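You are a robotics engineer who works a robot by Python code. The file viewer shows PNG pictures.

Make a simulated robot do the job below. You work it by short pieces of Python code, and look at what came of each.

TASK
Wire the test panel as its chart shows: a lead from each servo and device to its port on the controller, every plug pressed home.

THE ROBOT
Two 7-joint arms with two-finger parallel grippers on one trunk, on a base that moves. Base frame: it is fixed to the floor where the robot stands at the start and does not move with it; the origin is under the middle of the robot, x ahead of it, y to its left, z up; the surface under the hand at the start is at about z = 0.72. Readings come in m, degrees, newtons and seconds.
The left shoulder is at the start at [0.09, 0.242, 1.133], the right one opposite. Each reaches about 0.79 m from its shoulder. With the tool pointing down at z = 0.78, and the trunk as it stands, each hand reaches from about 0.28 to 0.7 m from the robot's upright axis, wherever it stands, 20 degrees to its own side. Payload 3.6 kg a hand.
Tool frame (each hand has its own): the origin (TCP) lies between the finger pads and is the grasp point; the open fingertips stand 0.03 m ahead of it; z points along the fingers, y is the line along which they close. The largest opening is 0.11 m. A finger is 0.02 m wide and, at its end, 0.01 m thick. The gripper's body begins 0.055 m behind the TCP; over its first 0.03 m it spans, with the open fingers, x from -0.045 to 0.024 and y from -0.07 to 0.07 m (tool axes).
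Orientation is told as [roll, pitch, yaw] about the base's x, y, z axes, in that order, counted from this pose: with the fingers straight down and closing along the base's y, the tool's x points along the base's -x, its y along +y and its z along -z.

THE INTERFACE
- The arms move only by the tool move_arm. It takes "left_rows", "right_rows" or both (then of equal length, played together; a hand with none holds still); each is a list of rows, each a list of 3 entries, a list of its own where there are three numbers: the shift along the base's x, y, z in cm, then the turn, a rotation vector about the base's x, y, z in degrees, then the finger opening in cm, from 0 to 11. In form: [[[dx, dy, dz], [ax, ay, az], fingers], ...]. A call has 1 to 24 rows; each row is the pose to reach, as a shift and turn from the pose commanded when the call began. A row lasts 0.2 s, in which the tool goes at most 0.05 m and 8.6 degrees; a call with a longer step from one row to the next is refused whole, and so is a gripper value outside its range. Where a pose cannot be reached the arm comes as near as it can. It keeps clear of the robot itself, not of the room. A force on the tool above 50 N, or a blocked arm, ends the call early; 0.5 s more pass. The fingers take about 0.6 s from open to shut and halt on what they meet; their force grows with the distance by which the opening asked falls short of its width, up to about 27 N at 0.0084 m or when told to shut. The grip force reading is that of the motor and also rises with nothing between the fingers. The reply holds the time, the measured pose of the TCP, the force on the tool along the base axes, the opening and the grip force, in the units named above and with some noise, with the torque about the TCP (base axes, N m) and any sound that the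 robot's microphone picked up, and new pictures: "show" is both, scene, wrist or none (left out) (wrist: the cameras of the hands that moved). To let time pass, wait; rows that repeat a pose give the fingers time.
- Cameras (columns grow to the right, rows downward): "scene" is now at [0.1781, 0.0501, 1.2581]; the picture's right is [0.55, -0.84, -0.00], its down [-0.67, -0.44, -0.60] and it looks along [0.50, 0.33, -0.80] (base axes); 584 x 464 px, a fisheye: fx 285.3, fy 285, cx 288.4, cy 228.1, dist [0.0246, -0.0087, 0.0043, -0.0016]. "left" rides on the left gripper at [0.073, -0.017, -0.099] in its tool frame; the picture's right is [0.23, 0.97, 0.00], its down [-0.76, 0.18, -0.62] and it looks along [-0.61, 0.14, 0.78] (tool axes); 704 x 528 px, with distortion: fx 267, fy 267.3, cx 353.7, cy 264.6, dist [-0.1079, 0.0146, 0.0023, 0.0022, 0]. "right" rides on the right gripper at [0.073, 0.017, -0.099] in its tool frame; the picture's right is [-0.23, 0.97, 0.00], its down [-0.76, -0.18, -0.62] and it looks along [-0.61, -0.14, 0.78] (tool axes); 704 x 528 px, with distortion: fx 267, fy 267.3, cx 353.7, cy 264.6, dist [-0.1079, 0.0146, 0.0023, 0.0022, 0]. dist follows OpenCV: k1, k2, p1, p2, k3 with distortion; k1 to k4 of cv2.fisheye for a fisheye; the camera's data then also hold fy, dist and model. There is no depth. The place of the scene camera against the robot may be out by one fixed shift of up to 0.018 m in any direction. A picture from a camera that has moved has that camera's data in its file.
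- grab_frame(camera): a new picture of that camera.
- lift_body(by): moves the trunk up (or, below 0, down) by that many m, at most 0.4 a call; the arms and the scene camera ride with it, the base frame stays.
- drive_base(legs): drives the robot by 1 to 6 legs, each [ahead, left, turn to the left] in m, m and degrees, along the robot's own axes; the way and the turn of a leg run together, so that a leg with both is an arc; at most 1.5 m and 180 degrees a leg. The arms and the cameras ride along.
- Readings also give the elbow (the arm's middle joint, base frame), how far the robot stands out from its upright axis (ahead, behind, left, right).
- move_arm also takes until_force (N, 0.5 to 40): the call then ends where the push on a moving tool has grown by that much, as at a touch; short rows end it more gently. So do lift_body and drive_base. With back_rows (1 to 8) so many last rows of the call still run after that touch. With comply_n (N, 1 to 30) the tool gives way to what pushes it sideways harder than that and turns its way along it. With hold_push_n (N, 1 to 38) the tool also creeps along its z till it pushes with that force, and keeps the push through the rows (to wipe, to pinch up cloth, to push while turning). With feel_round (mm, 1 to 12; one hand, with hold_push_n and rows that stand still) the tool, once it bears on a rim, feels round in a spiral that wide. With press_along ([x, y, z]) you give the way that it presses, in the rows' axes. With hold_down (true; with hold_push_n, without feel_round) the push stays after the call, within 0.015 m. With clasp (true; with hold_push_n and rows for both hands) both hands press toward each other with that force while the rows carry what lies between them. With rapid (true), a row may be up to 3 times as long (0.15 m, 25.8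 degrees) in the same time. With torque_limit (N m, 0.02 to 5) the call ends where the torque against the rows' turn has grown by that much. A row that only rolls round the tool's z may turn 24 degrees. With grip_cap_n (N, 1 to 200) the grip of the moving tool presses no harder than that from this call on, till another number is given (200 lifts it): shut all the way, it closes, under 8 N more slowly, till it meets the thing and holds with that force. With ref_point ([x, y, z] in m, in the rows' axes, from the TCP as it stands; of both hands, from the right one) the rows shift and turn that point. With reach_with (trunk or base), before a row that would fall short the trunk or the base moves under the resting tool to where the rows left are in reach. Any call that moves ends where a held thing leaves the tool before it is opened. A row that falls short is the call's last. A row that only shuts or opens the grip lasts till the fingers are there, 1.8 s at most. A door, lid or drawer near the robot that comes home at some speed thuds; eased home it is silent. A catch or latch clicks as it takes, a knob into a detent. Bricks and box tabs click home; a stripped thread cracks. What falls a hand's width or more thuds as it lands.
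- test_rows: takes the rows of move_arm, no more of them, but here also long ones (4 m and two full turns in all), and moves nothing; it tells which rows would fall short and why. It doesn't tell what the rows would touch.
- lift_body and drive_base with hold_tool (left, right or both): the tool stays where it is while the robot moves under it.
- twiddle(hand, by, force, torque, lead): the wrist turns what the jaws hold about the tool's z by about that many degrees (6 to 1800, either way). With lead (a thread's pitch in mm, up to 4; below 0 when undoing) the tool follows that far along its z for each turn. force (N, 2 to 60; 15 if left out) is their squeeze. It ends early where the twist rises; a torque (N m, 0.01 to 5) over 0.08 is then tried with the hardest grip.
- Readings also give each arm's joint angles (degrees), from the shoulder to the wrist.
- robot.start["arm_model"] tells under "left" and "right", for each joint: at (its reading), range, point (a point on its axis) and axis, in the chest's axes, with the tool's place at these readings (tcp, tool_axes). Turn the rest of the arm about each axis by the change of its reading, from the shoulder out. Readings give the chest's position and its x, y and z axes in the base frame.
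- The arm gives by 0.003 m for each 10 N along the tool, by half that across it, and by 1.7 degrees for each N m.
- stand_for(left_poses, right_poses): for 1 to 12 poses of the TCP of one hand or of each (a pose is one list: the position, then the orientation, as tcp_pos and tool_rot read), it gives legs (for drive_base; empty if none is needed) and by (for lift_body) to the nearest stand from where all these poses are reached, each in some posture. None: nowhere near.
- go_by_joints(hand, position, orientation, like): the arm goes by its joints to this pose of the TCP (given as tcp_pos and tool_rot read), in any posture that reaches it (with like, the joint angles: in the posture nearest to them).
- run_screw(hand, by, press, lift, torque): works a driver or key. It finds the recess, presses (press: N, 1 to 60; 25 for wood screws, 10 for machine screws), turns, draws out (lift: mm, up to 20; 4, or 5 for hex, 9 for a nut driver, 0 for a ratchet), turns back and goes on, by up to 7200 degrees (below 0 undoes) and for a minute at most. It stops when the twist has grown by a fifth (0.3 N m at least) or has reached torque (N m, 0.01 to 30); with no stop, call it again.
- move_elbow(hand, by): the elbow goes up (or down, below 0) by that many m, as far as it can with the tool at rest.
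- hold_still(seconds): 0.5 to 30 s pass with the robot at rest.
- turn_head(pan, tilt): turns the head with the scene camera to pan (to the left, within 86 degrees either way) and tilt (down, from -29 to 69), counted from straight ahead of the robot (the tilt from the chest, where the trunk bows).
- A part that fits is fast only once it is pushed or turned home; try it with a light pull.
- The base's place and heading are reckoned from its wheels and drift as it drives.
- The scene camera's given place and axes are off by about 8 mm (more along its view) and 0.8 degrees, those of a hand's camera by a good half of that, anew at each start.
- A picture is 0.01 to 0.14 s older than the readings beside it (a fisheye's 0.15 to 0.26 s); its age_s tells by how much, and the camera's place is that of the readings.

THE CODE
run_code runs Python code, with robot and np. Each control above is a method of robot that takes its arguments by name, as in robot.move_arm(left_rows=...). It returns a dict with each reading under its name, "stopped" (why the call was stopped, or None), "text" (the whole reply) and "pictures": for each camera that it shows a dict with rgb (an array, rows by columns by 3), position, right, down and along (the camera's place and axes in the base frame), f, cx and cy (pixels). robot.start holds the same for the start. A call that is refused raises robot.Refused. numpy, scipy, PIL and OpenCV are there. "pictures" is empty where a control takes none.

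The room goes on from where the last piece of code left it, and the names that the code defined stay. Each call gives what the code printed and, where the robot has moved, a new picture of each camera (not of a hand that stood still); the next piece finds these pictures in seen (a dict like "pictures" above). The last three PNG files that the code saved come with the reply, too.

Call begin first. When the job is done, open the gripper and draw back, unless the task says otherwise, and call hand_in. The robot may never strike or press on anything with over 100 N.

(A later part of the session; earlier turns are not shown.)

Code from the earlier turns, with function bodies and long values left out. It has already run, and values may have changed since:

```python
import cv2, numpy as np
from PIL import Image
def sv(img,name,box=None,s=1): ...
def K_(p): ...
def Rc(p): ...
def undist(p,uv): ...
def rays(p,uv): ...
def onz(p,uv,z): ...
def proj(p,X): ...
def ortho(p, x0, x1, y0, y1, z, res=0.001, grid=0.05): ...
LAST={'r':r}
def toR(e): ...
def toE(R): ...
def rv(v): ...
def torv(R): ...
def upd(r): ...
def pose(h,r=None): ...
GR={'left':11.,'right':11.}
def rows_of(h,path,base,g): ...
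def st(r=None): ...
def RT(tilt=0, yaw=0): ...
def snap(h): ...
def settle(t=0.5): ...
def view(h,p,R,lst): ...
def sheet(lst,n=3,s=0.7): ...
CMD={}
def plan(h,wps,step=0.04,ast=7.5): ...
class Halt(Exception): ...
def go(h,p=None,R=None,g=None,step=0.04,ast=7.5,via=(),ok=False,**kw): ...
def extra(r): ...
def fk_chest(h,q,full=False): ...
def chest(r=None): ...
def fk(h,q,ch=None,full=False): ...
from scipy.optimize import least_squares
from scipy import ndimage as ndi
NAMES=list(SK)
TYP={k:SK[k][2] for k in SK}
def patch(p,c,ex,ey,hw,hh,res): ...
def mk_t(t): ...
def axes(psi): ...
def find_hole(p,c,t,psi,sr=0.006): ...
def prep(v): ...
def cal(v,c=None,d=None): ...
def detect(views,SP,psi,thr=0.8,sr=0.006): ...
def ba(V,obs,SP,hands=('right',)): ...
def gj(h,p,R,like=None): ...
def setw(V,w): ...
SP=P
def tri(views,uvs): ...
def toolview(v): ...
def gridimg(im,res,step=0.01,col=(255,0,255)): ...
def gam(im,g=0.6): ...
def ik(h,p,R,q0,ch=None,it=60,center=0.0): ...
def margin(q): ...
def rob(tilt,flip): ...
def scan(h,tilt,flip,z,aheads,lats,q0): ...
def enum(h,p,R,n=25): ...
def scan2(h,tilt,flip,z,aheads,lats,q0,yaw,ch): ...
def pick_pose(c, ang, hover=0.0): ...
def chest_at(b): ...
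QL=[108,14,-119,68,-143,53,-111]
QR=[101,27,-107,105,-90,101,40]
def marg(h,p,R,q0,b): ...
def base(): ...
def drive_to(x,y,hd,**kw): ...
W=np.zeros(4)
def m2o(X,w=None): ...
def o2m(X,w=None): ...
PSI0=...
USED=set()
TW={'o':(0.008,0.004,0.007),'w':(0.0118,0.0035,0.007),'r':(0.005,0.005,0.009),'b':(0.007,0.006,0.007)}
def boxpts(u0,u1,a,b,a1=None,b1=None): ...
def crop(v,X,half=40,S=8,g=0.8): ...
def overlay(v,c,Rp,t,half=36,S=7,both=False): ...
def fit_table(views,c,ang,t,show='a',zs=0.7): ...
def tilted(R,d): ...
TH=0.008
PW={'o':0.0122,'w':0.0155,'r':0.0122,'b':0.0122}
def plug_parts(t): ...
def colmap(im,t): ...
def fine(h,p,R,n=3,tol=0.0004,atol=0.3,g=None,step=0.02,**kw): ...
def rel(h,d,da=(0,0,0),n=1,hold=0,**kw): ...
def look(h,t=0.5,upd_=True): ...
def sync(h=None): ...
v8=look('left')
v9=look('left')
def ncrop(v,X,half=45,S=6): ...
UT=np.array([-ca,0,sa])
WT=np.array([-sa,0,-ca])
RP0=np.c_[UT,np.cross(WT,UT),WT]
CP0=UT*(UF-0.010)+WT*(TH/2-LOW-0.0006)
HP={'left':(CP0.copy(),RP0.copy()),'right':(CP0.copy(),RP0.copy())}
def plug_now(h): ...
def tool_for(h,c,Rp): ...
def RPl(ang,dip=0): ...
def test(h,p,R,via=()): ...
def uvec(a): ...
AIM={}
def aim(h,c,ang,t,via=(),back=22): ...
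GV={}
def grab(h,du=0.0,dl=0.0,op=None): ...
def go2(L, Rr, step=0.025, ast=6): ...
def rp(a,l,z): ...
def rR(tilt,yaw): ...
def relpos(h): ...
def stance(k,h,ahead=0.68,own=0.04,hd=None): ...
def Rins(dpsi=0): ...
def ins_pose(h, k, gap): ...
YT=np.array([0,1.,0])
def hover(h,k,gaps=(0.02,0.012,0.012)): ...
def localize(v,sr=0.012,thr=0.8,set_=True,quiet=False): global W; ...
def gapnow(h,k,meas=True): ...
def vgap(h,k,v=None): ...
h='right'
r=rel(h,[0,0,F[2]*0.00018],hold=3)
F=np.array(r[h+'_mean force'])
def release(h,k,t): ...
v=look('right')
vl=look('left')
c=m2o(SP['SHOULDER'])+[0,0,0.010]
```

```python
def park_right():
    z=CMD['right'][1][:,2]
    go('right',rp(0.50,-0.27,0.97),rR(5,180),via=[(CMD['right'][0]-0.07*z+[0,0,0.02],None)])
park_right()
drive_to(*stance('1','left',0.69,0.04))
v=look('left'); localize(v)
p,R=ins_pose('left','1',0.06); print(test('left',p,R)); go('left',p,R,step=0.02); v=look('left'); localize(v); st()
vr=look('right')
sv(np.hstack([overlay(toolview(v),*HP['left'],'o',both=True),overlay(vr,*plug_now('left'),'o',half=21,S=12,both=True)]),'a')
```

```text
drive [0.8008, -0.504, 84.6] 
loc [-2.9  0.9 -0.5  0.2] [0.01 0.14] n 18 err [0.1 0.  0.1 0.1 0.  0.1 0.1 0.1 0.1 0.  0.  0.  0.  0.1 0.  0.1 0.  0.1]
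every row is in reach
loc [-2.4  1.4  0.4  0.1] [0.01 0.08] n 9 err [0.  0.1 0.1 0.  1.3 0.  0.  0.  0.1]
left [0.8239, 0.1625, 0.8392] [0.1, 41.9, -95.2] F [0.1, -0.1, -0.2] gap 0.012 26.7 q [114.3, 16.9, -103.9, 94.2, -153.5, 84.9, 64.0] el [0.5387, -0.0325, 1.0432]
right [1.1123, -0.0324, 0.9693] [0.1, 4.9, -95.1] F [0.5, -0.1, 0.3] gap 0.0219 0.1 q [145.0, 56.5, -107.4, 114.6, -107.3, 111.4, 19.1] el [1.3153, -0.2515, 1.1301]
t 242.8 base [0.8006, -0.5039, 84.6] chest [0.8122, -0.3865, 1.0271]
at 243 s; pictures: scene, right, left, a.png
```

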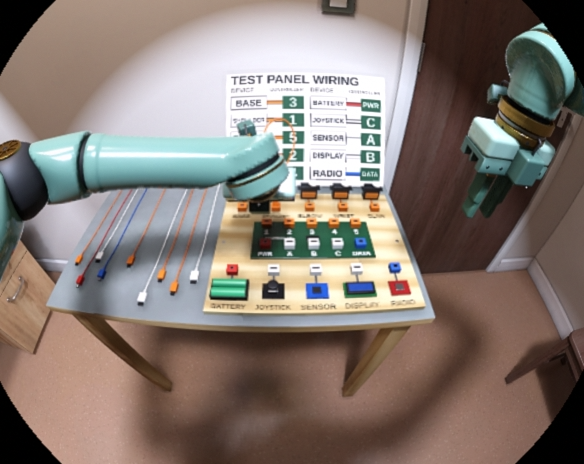

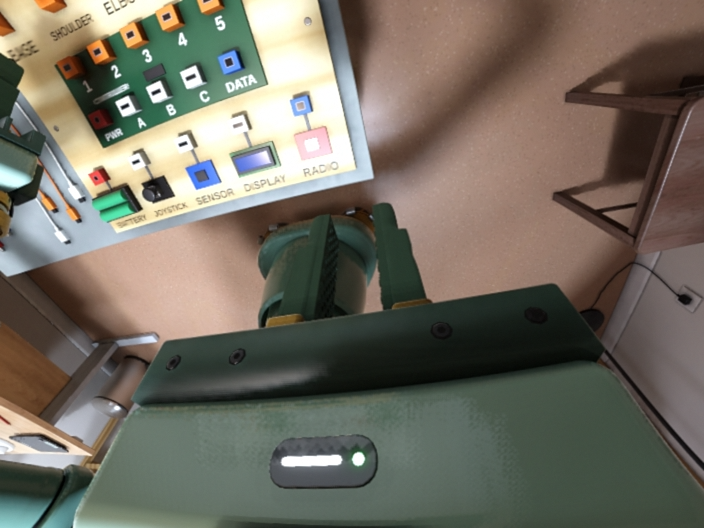

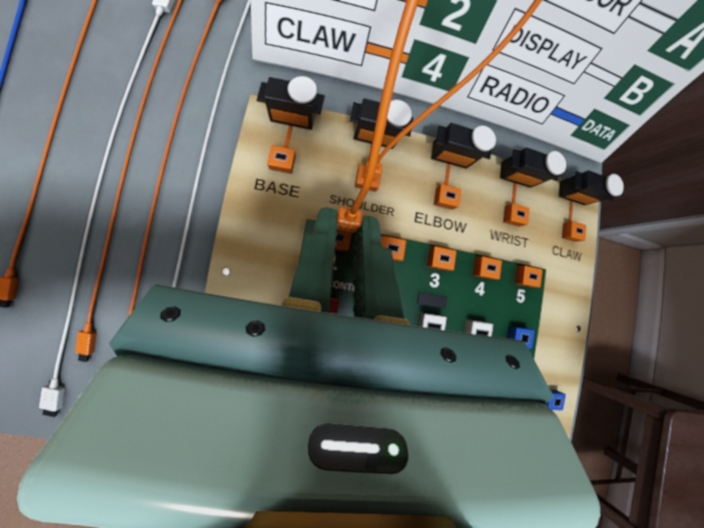

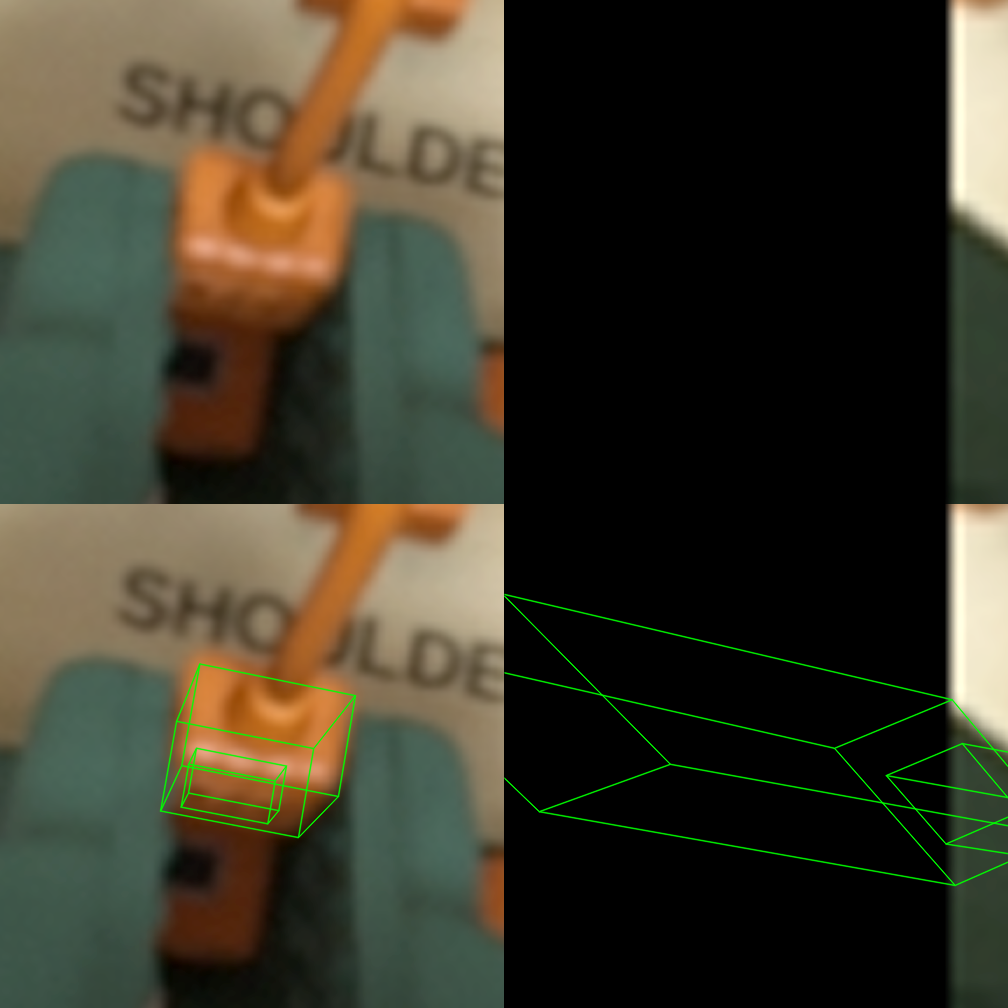

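```python
HP['left']=(CP0-0.0002*YT-0.0004*WT,RP0.copy())
def heard(r): return [l for l in r['text'].split('\n') if 'heard' in l]
def align(h,k,off=(0,0),gap=None,t='o'):
    gap=gap or TW[t][2]+0.0035
    for g in (0.025,gap+0.002):
        p,R=ins_pose(h,k,g); go(h,p,R,step=0.01); v=look(h); localize(v,sr=0.005,quiet=g>0.02)
    p,R=ins_pose(h,k,gap); go(h,p,R,step=0.01); settle()
    for i in range(3):
        d,n=vgap(h,k); e=d[:2]-off; print('vgap',d,n)
        if np.linalg.norm(e)<0.35: break
        rel(h,rv([0,0,PSI0+W[3]])@np.r_[-e/1000,0]); settle()
def push(h,k,t,fmax=12,n=18):
    r=rel(h,[0,0,-0.007],n=9,until_force=3.5); snd=heard(r)
    r=settle(); F=np.array(r[h+'_mean force']); sync(h); g=vgap(h,k)[0]; print('touch',F,g,snd)
    ok=False
    for i in range(n):
        d=np.r_[np.clip(F[:2]*0.00012,-0.0005,0.0005),-0.0012]
        r=rel(h,d,hold=3); F=np.array(r[h+'_mean force']); g=vgap(h,k)[0]; s=heard(r); snd+=s; print(' ',i,F,g,s)
        if F[2]>fmax and g[2]<2: ok=True; break
        if F[2]>fmax+2 or (F[2]>8 and g[2]>TW[t][2]*1000-2.5) or np.linalg.norm(F[:2])>7: break
    v=snap(h); sv(overlay(toolview(v),*HP[h],t,both=True),'a')
    print('ok',ok,snd)
    return ok and len(snd)>0
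align('left','1'); ok=push('left','1','o')
```

```text
loc [-3.   0.4  0.6  0.1] [-0.16  0.12] n 10 err [0.1 0.  0.1 0.  0.4 0.1 0.1 0.1 0.  0. ]
vgap [-0.5 -0.3 10.4] 10
vgap [ 0.7 -0.7 10.6] 10
vgap [-0.3 -0.1  9.8] 10
STOPPED: stopped in row 9 (left hand): the force on the tool changed by as much as was asked; the commanded pose now lies on the row's line, as far along as the tool got
touch [-0.29 -1.47  1.66] [-0.4  0.1  5.7] []
  0 [-0.53 -1.47  3.93] [-0.3  0.   5.6] []
  1 [ 1.11 -1.28  5.24] [-0.2 -0.   5.4] []
  2 [0.19 0.58 4.75] [ 0.1 -0.1  3.9] []
  3 [-0.28  0.48  5.16] [ 0.1 -0.1  3.8] []
  4 [-0.25  0.48  5.28] [ 0.2 -0.1  1.5] []
  5 [ 0.58 -1.37  4.09] [ 0.1 -0.   1.2] []
  6 [0.42 0.49 4.86] [ 0.2 -0.1 -0.1] ['heard: snap']
  7 [-1.18 -1.25  8.03] [ 0.3 -0.1 -0.7] []
  8 [-1.09 -1.2   7.97] [ 0.3 -0.1 -0.7] []
  9 [-0.37 -1.62 10.83] [ 0.3 -0.2 -0.8] []
  10 [ 0.49  0.19 12.57] [ 0.3 -0.3 -0.8] []
ok True ['heard: snap']
at 263 s; pictures: scene, left, a.png
```

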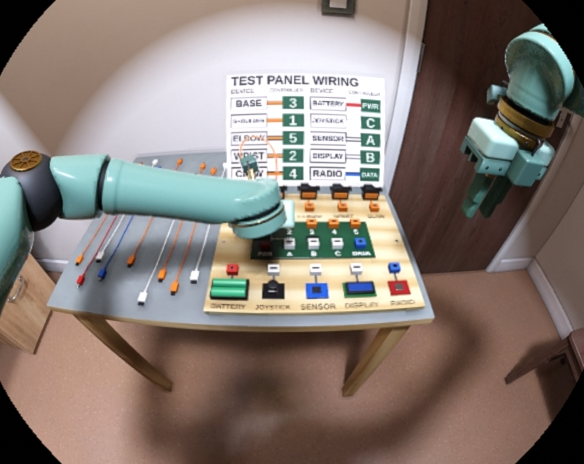

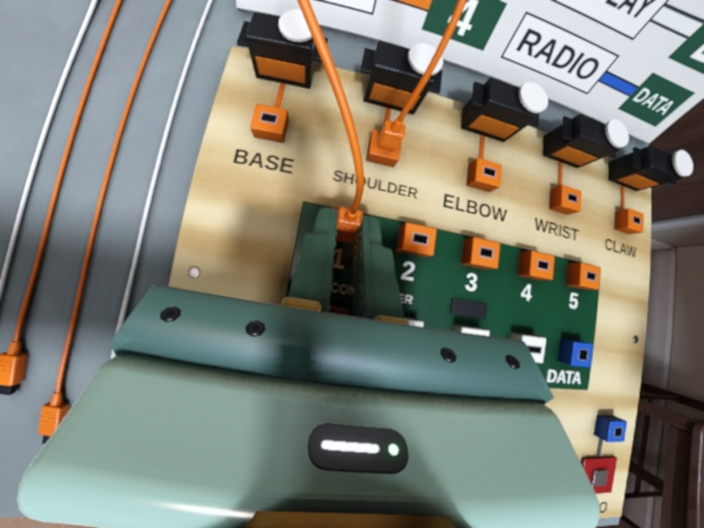

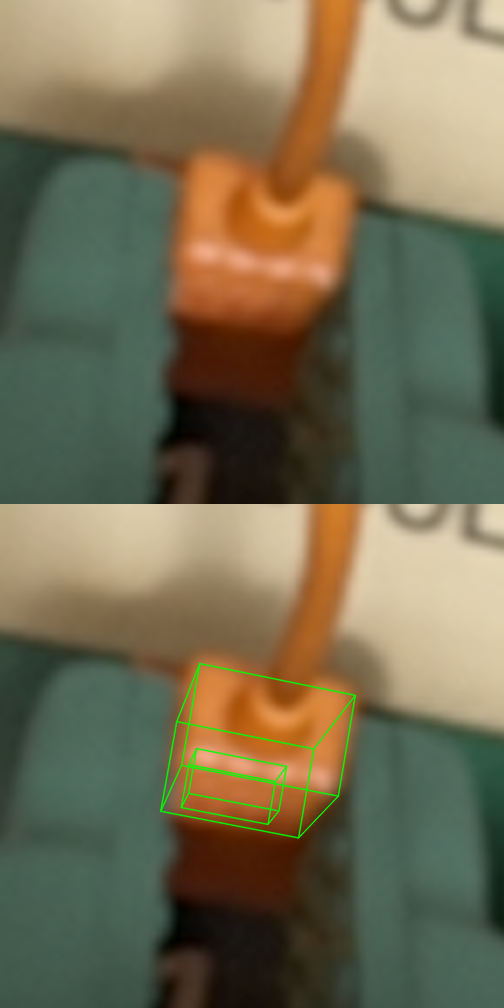

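```python
REF={'left':GV.get('left',(v8,v8,v9))[2],'right':GV['right'][2]}
release('left','1','o'); v=look('left')
z=CMD['left'][1][:,2]
go('left',CMD['left'][0]-0.07*z+[0,0,0.02]); v2=look('left')
go('left',rp(0.50,0.25,0.97),rR(5,180)); s=snap('scene')
sv(np.hstack([v['rgb'],v2['rgb']]),'a'); sv(s,'b',(180,60,460,340),4)
```

```text
unloaded [2.26, 1.11, 3.09]
open 0.0218 [0.1, -0.26, -0.09] .0]
.0]
at 274 s; pictures: scene, left, a.png, b.png
```

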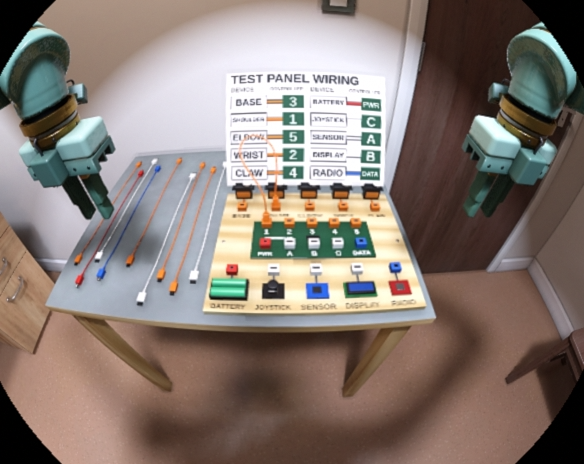

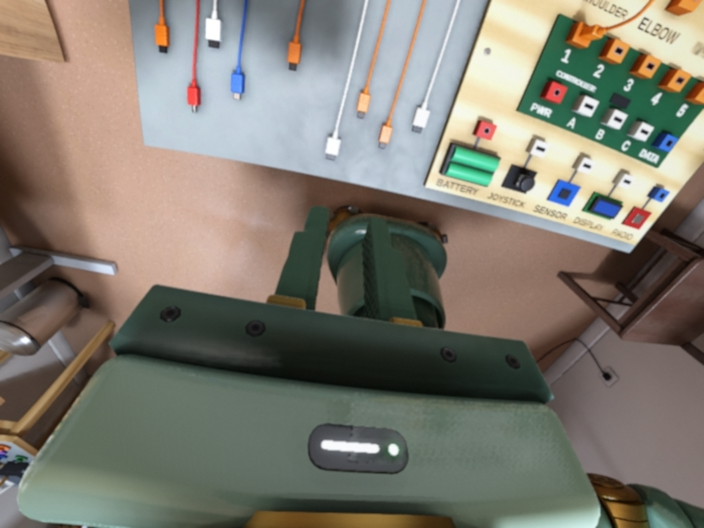

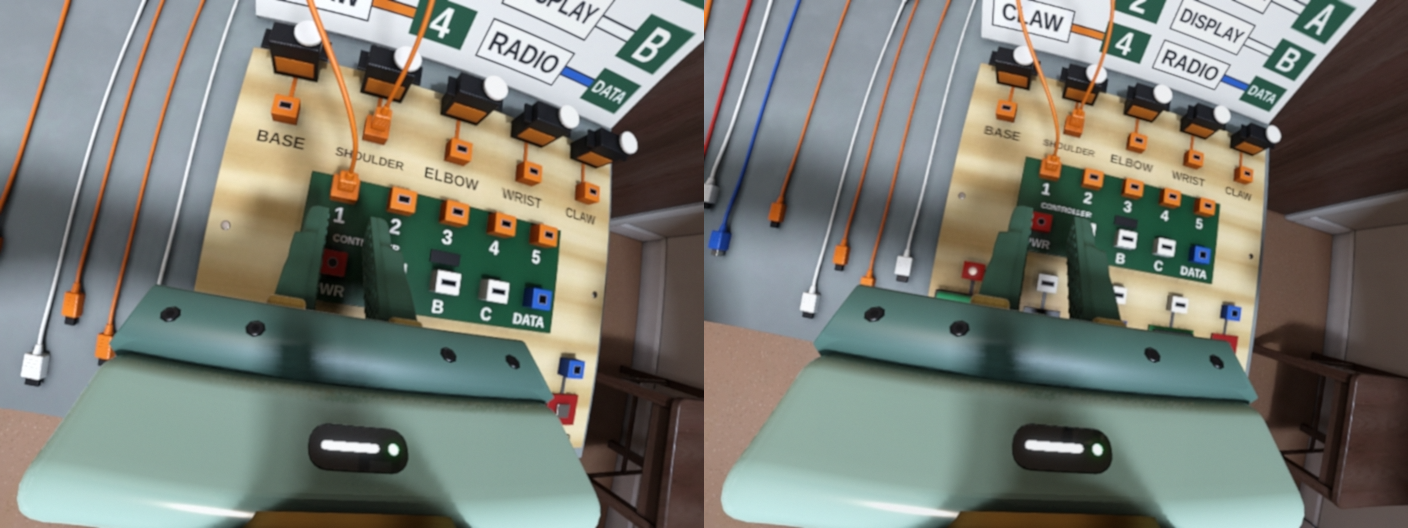

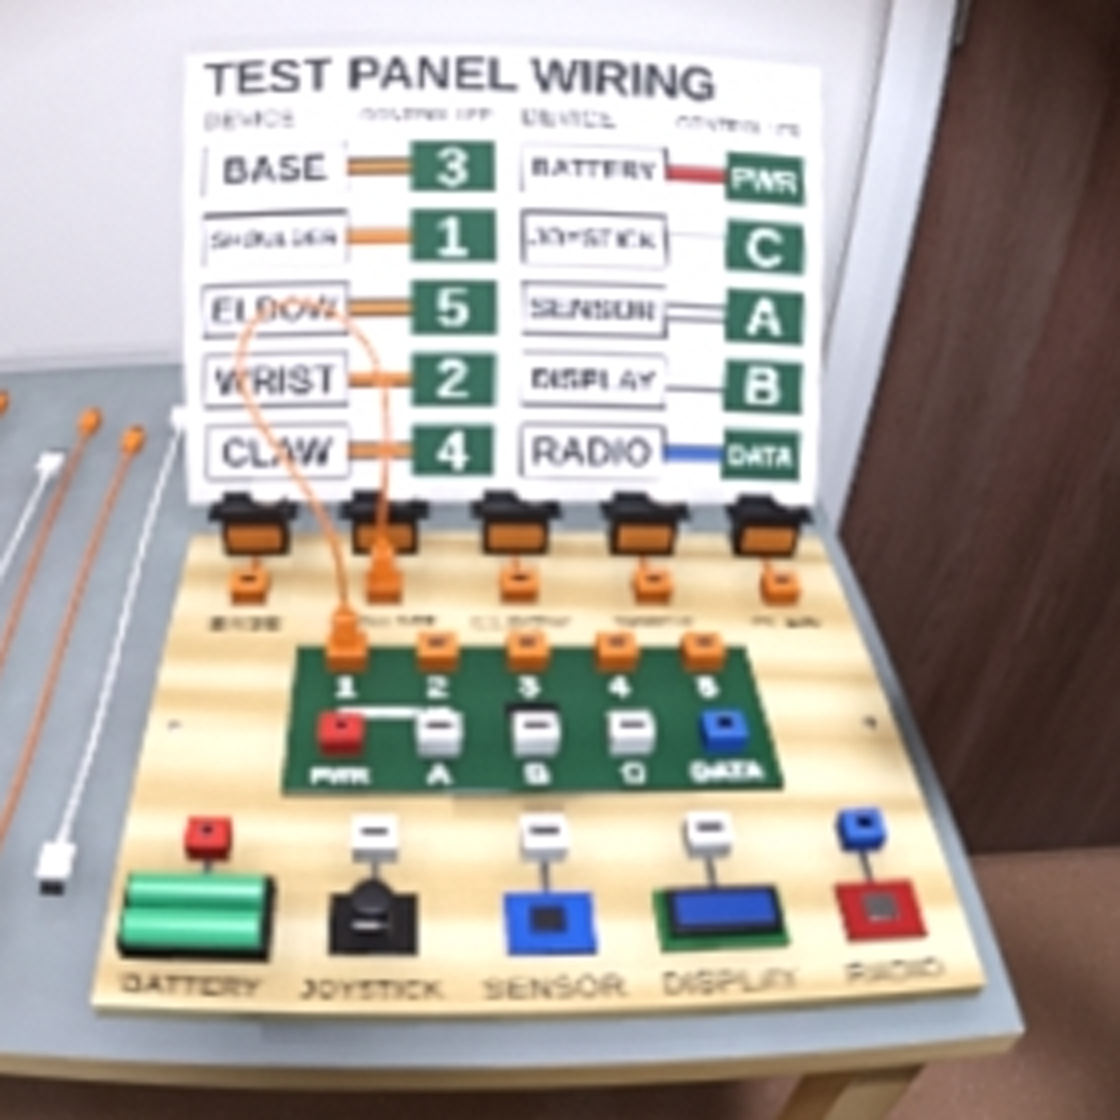

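```python
def ready():
    go2([(rp(0.52,0.20,0.97),rR(5,90)),(rp(0.52,0.18,0.97),rR(10,5))],[(rp(0.46,-0.22,1.0),rR(0,180)),(rp(0.42,-0.14,1.0),rR(-10,180))],step=0.04,ast=8)
def best_stance(near,an,far,af,show=5):
    N=pick_pose(near,an); Fp=pick_pose(far,af); out=[]
    leg=m2o([0.36,0.04,0])[:2]
    for hd in (85,93,101,109):
        for ah in (0.33,0.36,0.39,0.42):
            for la in (-0.04,0.02,0.08):
                b=N[0]-rv([0,0,hd])@[ah,la,0]; b=(b[0],b[1],hd); bm=o2m([b[0],b[1],0])
                edge=(-0.005-0.075*(bm[0]-0.335))-bm[1]
                if np.linalg.norm(leg-b[:2])<0.36 or edge<0.19: continue
                m1=marg('left',*Fp,QL,b)[0]
                if m1<5: continue
                m2=marg('right',*N,QR,b)[0]; out.append((min(m1,m2-5),round(m1),round(m2),np.round(b,3),round(edge,2)))
    out.sort(key=lambda o:-o[0])
    for o in out[:show]: print(o[1:])
    return out[0][3]
ready()
near=m2o([0.526,0.117,0])[:2]; far=m2o([0.565,0.515,0])[:2]
b=best_stance(near,-95,far,84)
```

```text
(20, 27, array([  0.737,  -0.235, 109.   ]), np.float64(0.2))
(18, 25, array([  0.678,  -0.231, 101.   ]), np.float64(0.2))
(23, 23, array([  0.684,  -0.261, 101.   ]), np.float64(0.23))
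(16, 29, array([ 0.567, -0.282, 93.   ]), np.float64(0.26))
(16, 21, array([ 0.625, -0.249, 93.   ]), np.float64(0.22))
at 279 s; pictures: scene, right, left
```

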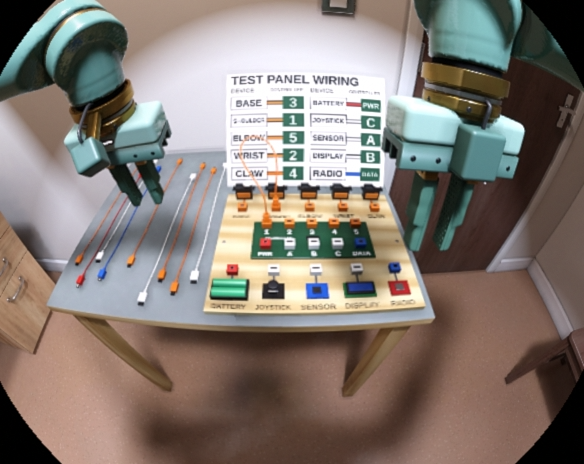

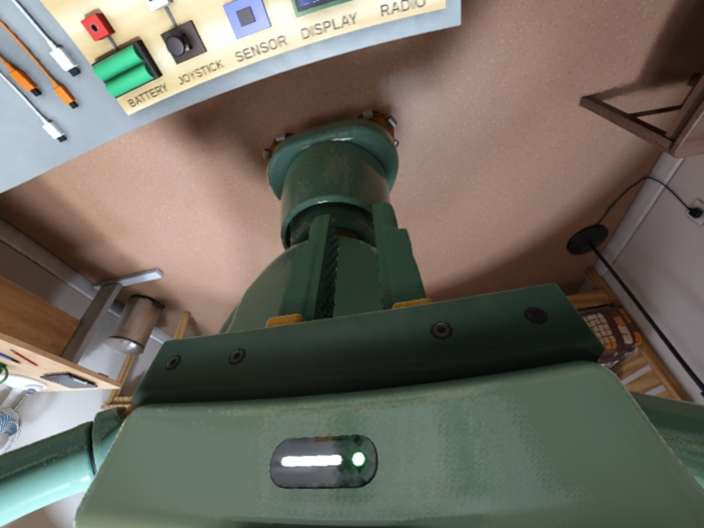

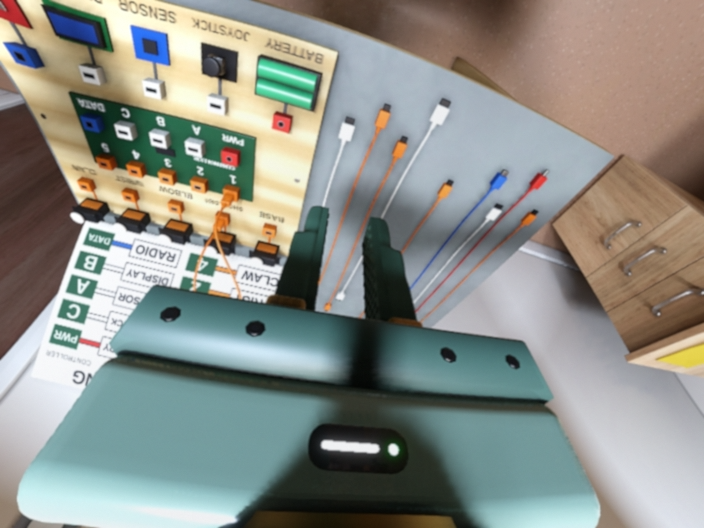

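```python
drive_to(0.595,-0.27,93)
localize(look('right'))
far=m2o([0.565,0.515,0])[:2]
aim('left',far,84+W[3],'o',via=[(rp(0.66,0.08,0.90),None)],back=18)
```

```text
drive [0.5875, -0.2674, 92.8] 
loc [-2.8 -0.   0.1  0.1] [-0.    0.12] n 13 err [0.1 0.  0.1 0.1 0.  0.  0.  0.  0.  0.1 0.2 0.  0.1]
plug [0.5637 0.5176 0.7241] ang 84.1 score 0.907
plug [0.5632 0.5167 0.724 ] ang 84.4 score 0.880
[108.8, -1.8, -118.7, 54.9, -136.9, 47.5, -115.5]
at 290 s; pictures: scene, right, left, a.png
```

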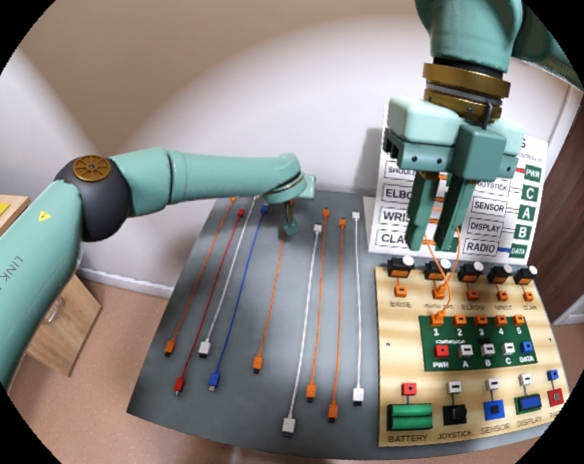

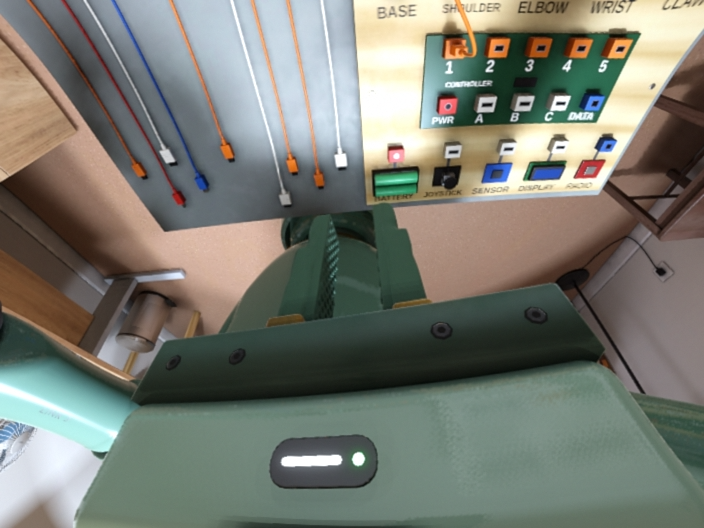

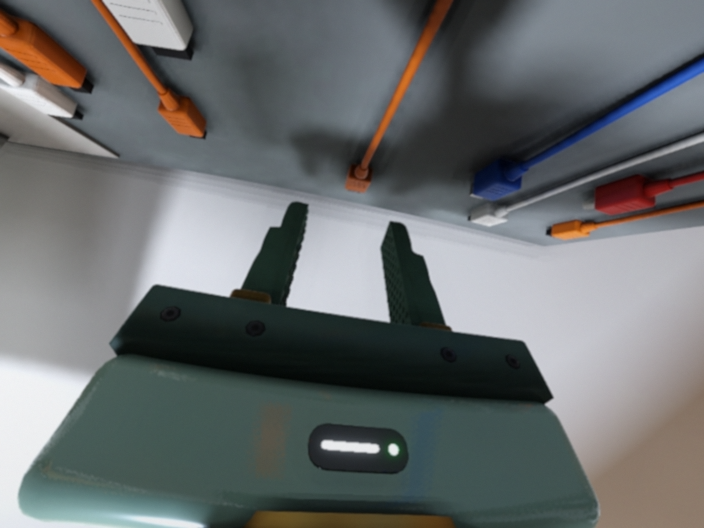

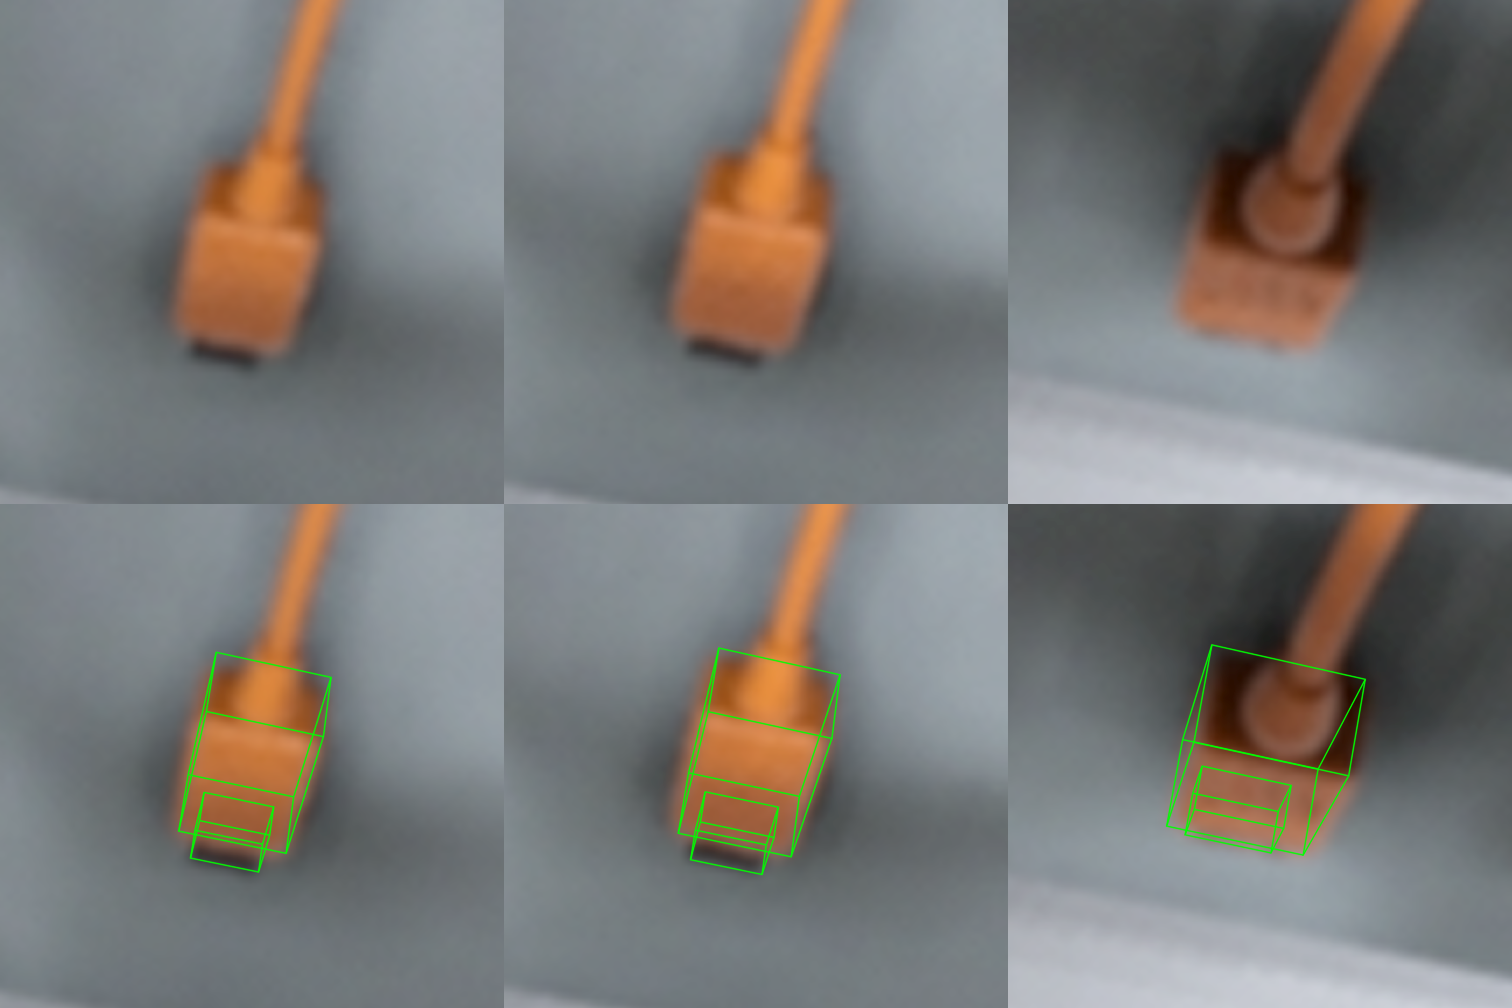

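```python
def left_up():
    X,a,t,_=AIM['left']; u=uvec(a)
    p,R=tool_for('left',X*[1,1,0]-0.012*u+[0,0,0.76],RPl(a-5,20)); go('left',p,R,step=0.01,ast=4)
def elbow_up(h,z=1.03):
    e=LAST['r'][h+'_elbow'][2]
    if z-e>0.02:
        r=upd(robot.move_elbow(hand=h,by=float(z-e))); print('elbow',e,r[h+'_elbow'],r[h+'_joint angles'])
grab('left',du=-0.001); import shutil; shutil.copy('a.png','b.png'); sv(np.array(Image.open('a.png')),'b')
left_up()
near=m2o([0.526,0.112,0])[:2]
p,R=pick_pose(near,-95,0.12); go('right',p,rv(np.cross(uvec(-95),[0,0,1])*-22)@R); print(LAST['r']['right_elbow'])
elbow_up('right',1.10); st()
aim('right',near,-95,'o'); st()
```

```text
STOPPED: stopped in row 12 (left hand): the force on the tool changed by as much as was asked; the commanded pose now lies on the row's line, as far along as the tool got
touch dz -0.1 mm [0.16, -0.33, 0.42]
gap 0.012 26.9 [0.5, -0.6, -0.3]
[0.8195, 0.1893, 1.0639]
elbow 1.0639 [0.8099, 0.1828, 1.1003] [125.8, 6.0, -104.8, 95.7, -74.5, 90.7, 59.9]
left [0.5616, 0.4931, 0.7885] [0.1, -28.1, 79.6] F [-0.5, -0.5, 0.7] gap 0.012 26.9 q [108.7, -8.0, -111.6, 34.4, -104.8, 62.5, -163.0] el [0.3928, 0.1646, 1.007]
right [0.525, 0.134, 0.8694] [0.2, -25.9, -94.9] F [-0.3, -0.1, -0.3] gap 0.0219 0.1 q [125.8, 6.0, -104.8, 95.7, -74.5, 90.7, 59.9] el [0.8099, 0.1828, 1.1003]
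t 303.7 base [0.5875, -0.2674, 92.8] chest [0.5819, -0.1523, 1.0261]
plug [0.5241 0.1136 0.724 ] ang -95.7 score 0.949
plug [0.5253 0.1131 0.724 ] ang -95.8 score 0.805
[106.7, 3.3, -110.1, 78.4, -69.1, 96.9, 41.3]
left [0.5616, 0.4932, 0.7881] [0.1, -28.1, 79.6] F [-0.7, 0.4, -1.4] gap 0.012 27.1 q [108.7, -8.0, -111.6, 34.4, -104.8, 62.5, -163.0] el [0.3928, 0.1646, 1.007]
right [0.523, 0.1337, 0.7718] [-0.3, -48.1, -95.7] F [-0.5, -0.4, -0.5] gap 0.0449 0.1 q [106.7, 3.3, -110.1, 78.4, -69.1, 96.9, 41.3] el [0.799, 0.188, 0.9944]
t 307.7 base [0.5875, -0.2674, 92.8] chest [0.5818, -0.1521, 1.026]
at 308 s; pictures: scene, right, left, b.png, a.png
```

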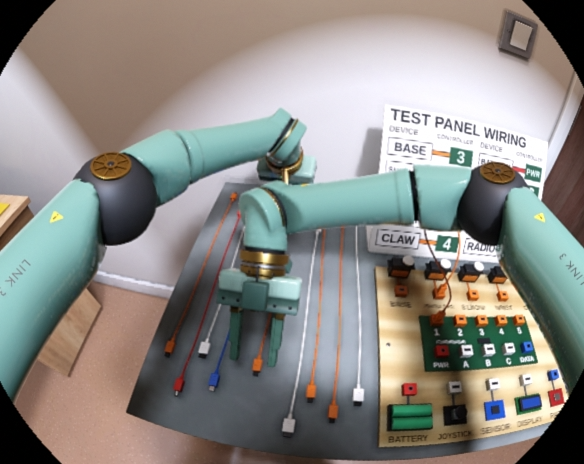

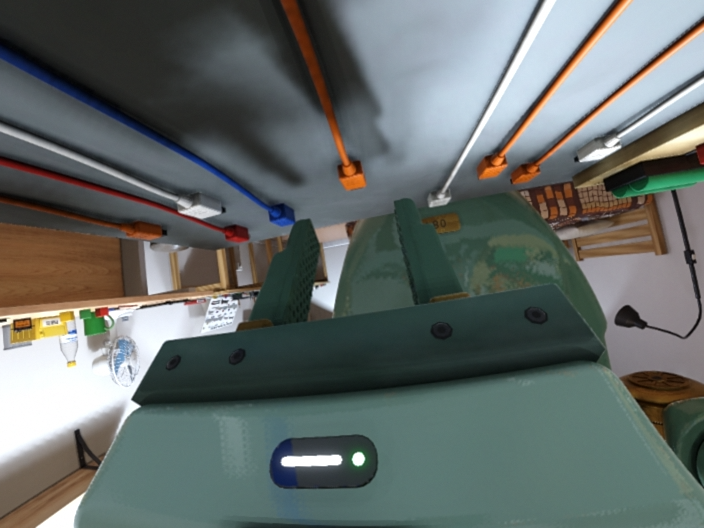

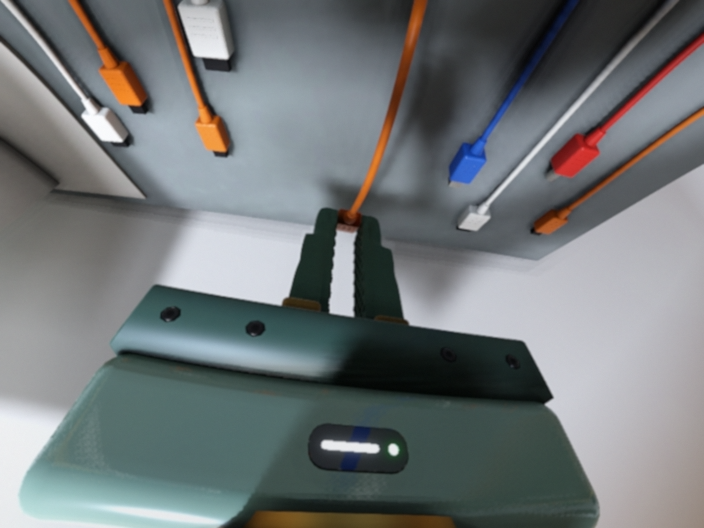

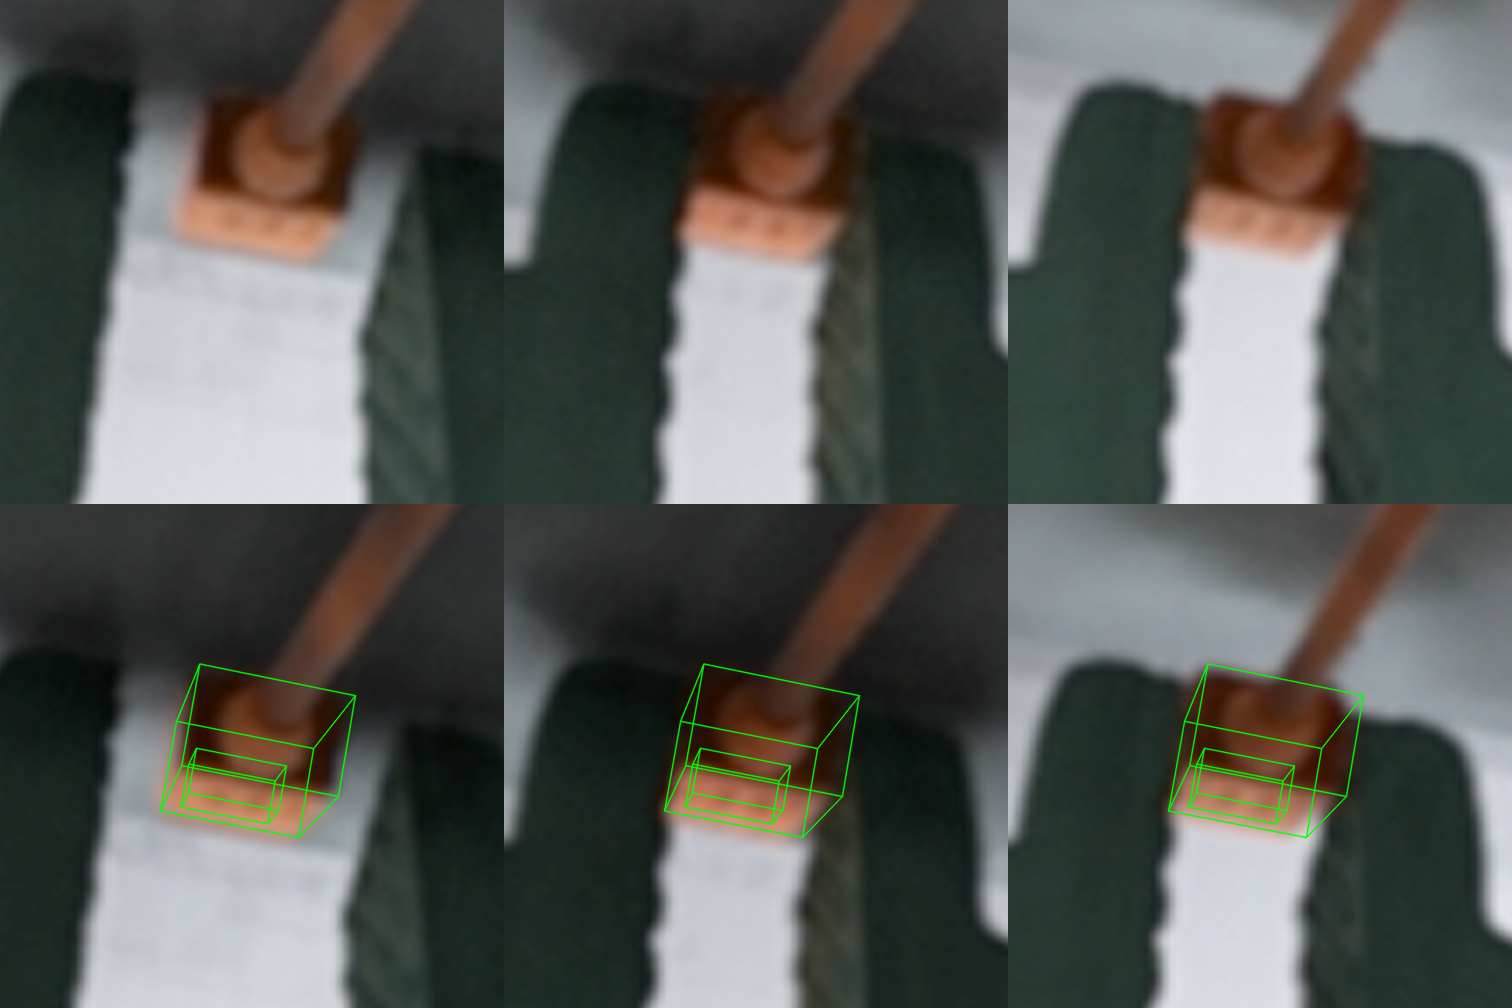

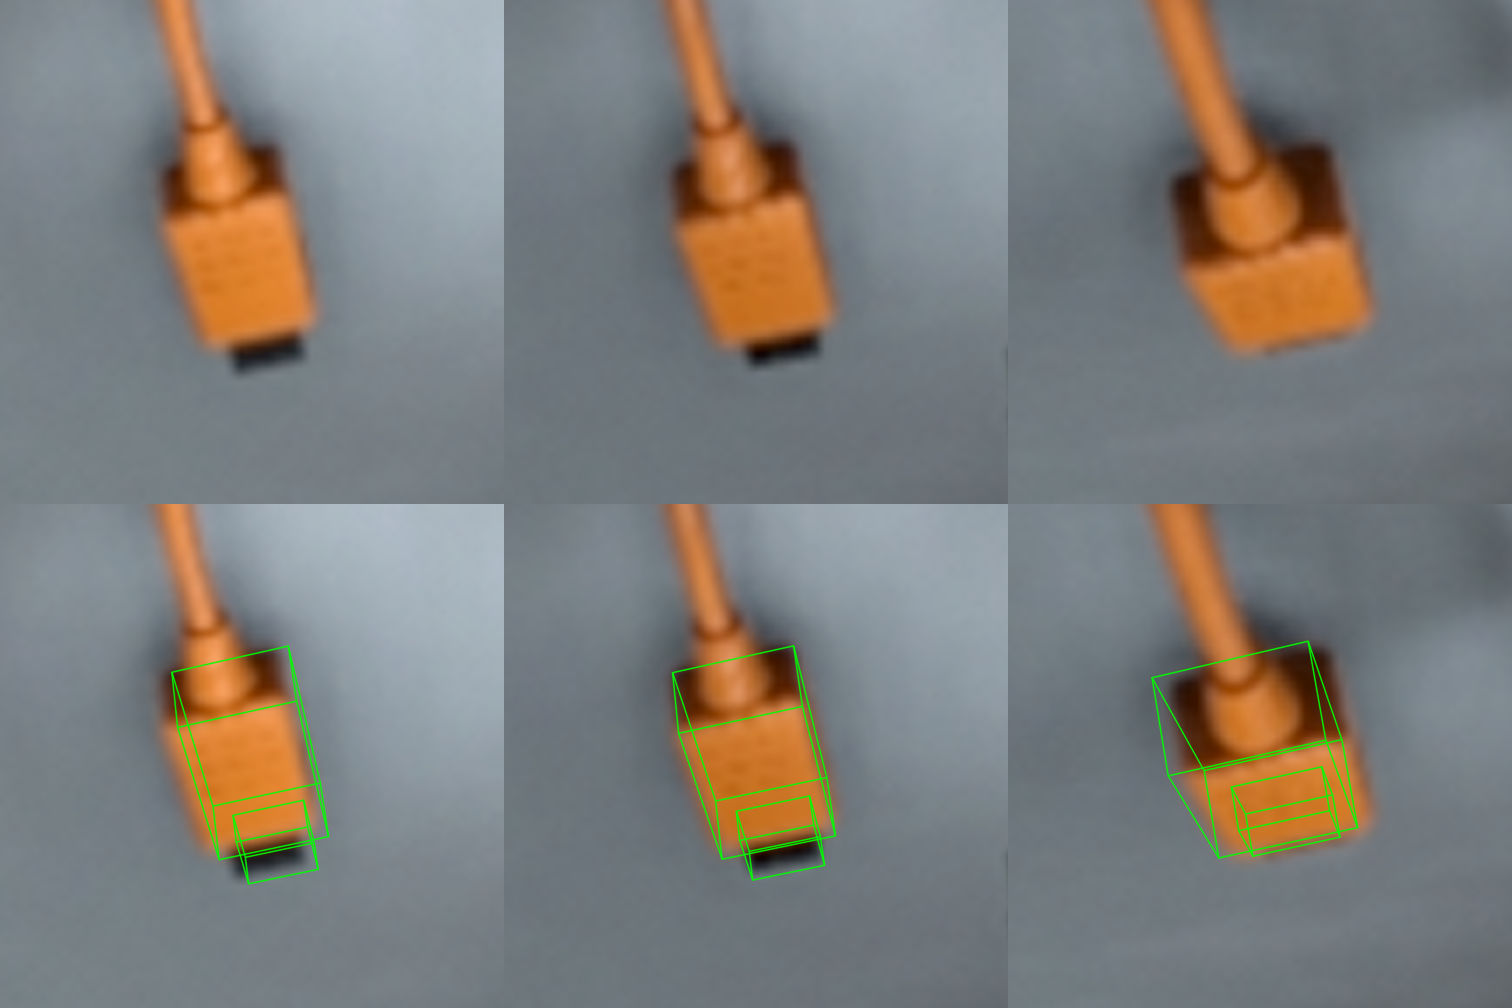

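```python
def edge_off(v,t):
    tv=toolview(v); ws=np.arange(-0.003,0.00301,0.00005); out=[]
    f=cv2.GaussianBlur(v['rgb'].astype(np.float32),(0,0),0.5)
    hw=PW[t]/2; s=1 if v['h']=='right' else -1
    for (u,w,ys) in ((-0.01,-TH/2,np.r_[np.linspace(0.0028,hw-0.0016,5)*s]),(0.01,TH/2,np.linspace(-0.0035,0.0005,8)*s)):
        P=CP0+u*UT+(w+ws[:,None,None])*WT+ys[None,:,None]*YT
        uv=proj(tv,P.reshape(-1,3)).astype(np.float32).reshape(len(ws),len(ys),2)
        pr=np.sqrt(np.maximum(cv2.remap(f,uv[...,0],uv[...,1],cv2.INTER_CUBIC).mean(1),0))
        g=np.linalg.norm(ndi.gaussian_filter1d(pr,4,axis=0,order=1),axis=1); g[abs(ws)>0.0021]=0
        out.append(round(ws[g.argmax()]*1000,2))
    return out
print('ref',edge_off(REF['left'],'o'),edge_off(REF['right'],'o'))
grab('right',du=-0.001)
for h in GV: print(h,[edge_off(v,'o') for v in GV[h]])
def transfer():
    go2([(CMD['left'][0]+rv([0,0,base()[2]])@[-0.035,0,0.08],None)],[(CMD['right'][0]+[0,0.0,0.10],None)])
    go2([(rp(0.66,0.11,0.90),rR(15,10))],[(rp(0.42,-0.02,0.91),rR(-25,180))])
    b=base(); bm=o2m([b[0],b[1],0])
    r=upd(robot.drive_base(legs=[[float(-(bm[1]+0.62)),0,0]])); settle(); sync()
    go2([(rp(0.60,0.14,0.91),rR(5,30))],[(rp(0.50,-0.12,0.91),rR(0,180))])
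    go2([(rp(0.58,0.14,0.91),rR(0,110)),(rp(0.58,0.14,0.91),rR(0,180))],[(rp(0.54,-0.12,0.91),None),(rp(0.56,-0.12,0.91),None)])
transfer(); st()
```

```text
ref [np.float64(-0.4), np.float64(-0.75)] [np.float64(-0.15), np.float64(-0.35)]
STOPPED: stopped in row 6 (right hand): the force on the tool changed by as much as was asked; the commanded pose now lies on the row's line, as far along as the tool got
touch dz 1.4 mm [0.0, -2.08, 2.33]
gap 0.012 26.7 [0.5, 0.2, 1.9]
right [[np.float64(-0.2), np.float64(-0.6)], [np.float64(0.25), np.float64(0.0)], [np.float64(0.25), np.float64(0.1)]]
left [[np.float64(1.9), np.float64(1.0)], [np.float64(1.5), np.float64(0.75)], [np.float64(0.55), np.float64(0.0)]]
Traceback (most recent call last):
  File "code48", line 23, in <module>
    transfer(); st()
    ~~~~~~~~^^
  File "code48", line 18, in transfer
    go2([(rp(0.66,0.11,0.90),rR(15,10))],[(rp(0.42,-0.02,0.91),rR(-25,180))])
    ~~~^^^^^^^^^^^^^^^^^^^^^^^^^^^^^^^^^^^^^^^^^^^^^^^^^^^^^^^^^^^^^^^^^^^^^^
  File "code34", line 18, in go2
    if 'short' in tx or 'out of reach' in tx: raise Halt('TEST '+tx)
                                              ^^^^^^^^^^^^^^^^^^^^^^
Halt: TEST left hand would fall short: row 1 (row 1: the arm would meet the other arm; short by 0.013 m and 2.0 degrees; the last pose is in reach with the trunk moved by -0.05 m; with reach_with the robot looks for a place from which the rows are in reach)
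right hand would fall short: row 1 (row 1: the arm would meet the other arm; short by 0.007 m and 2.0 degrees; another posture of the arm reaches the last pose; with reach_with the robot looks for a place from which the rows are in reach)
at 318 s; pictures: scene, right, left, a.png
```

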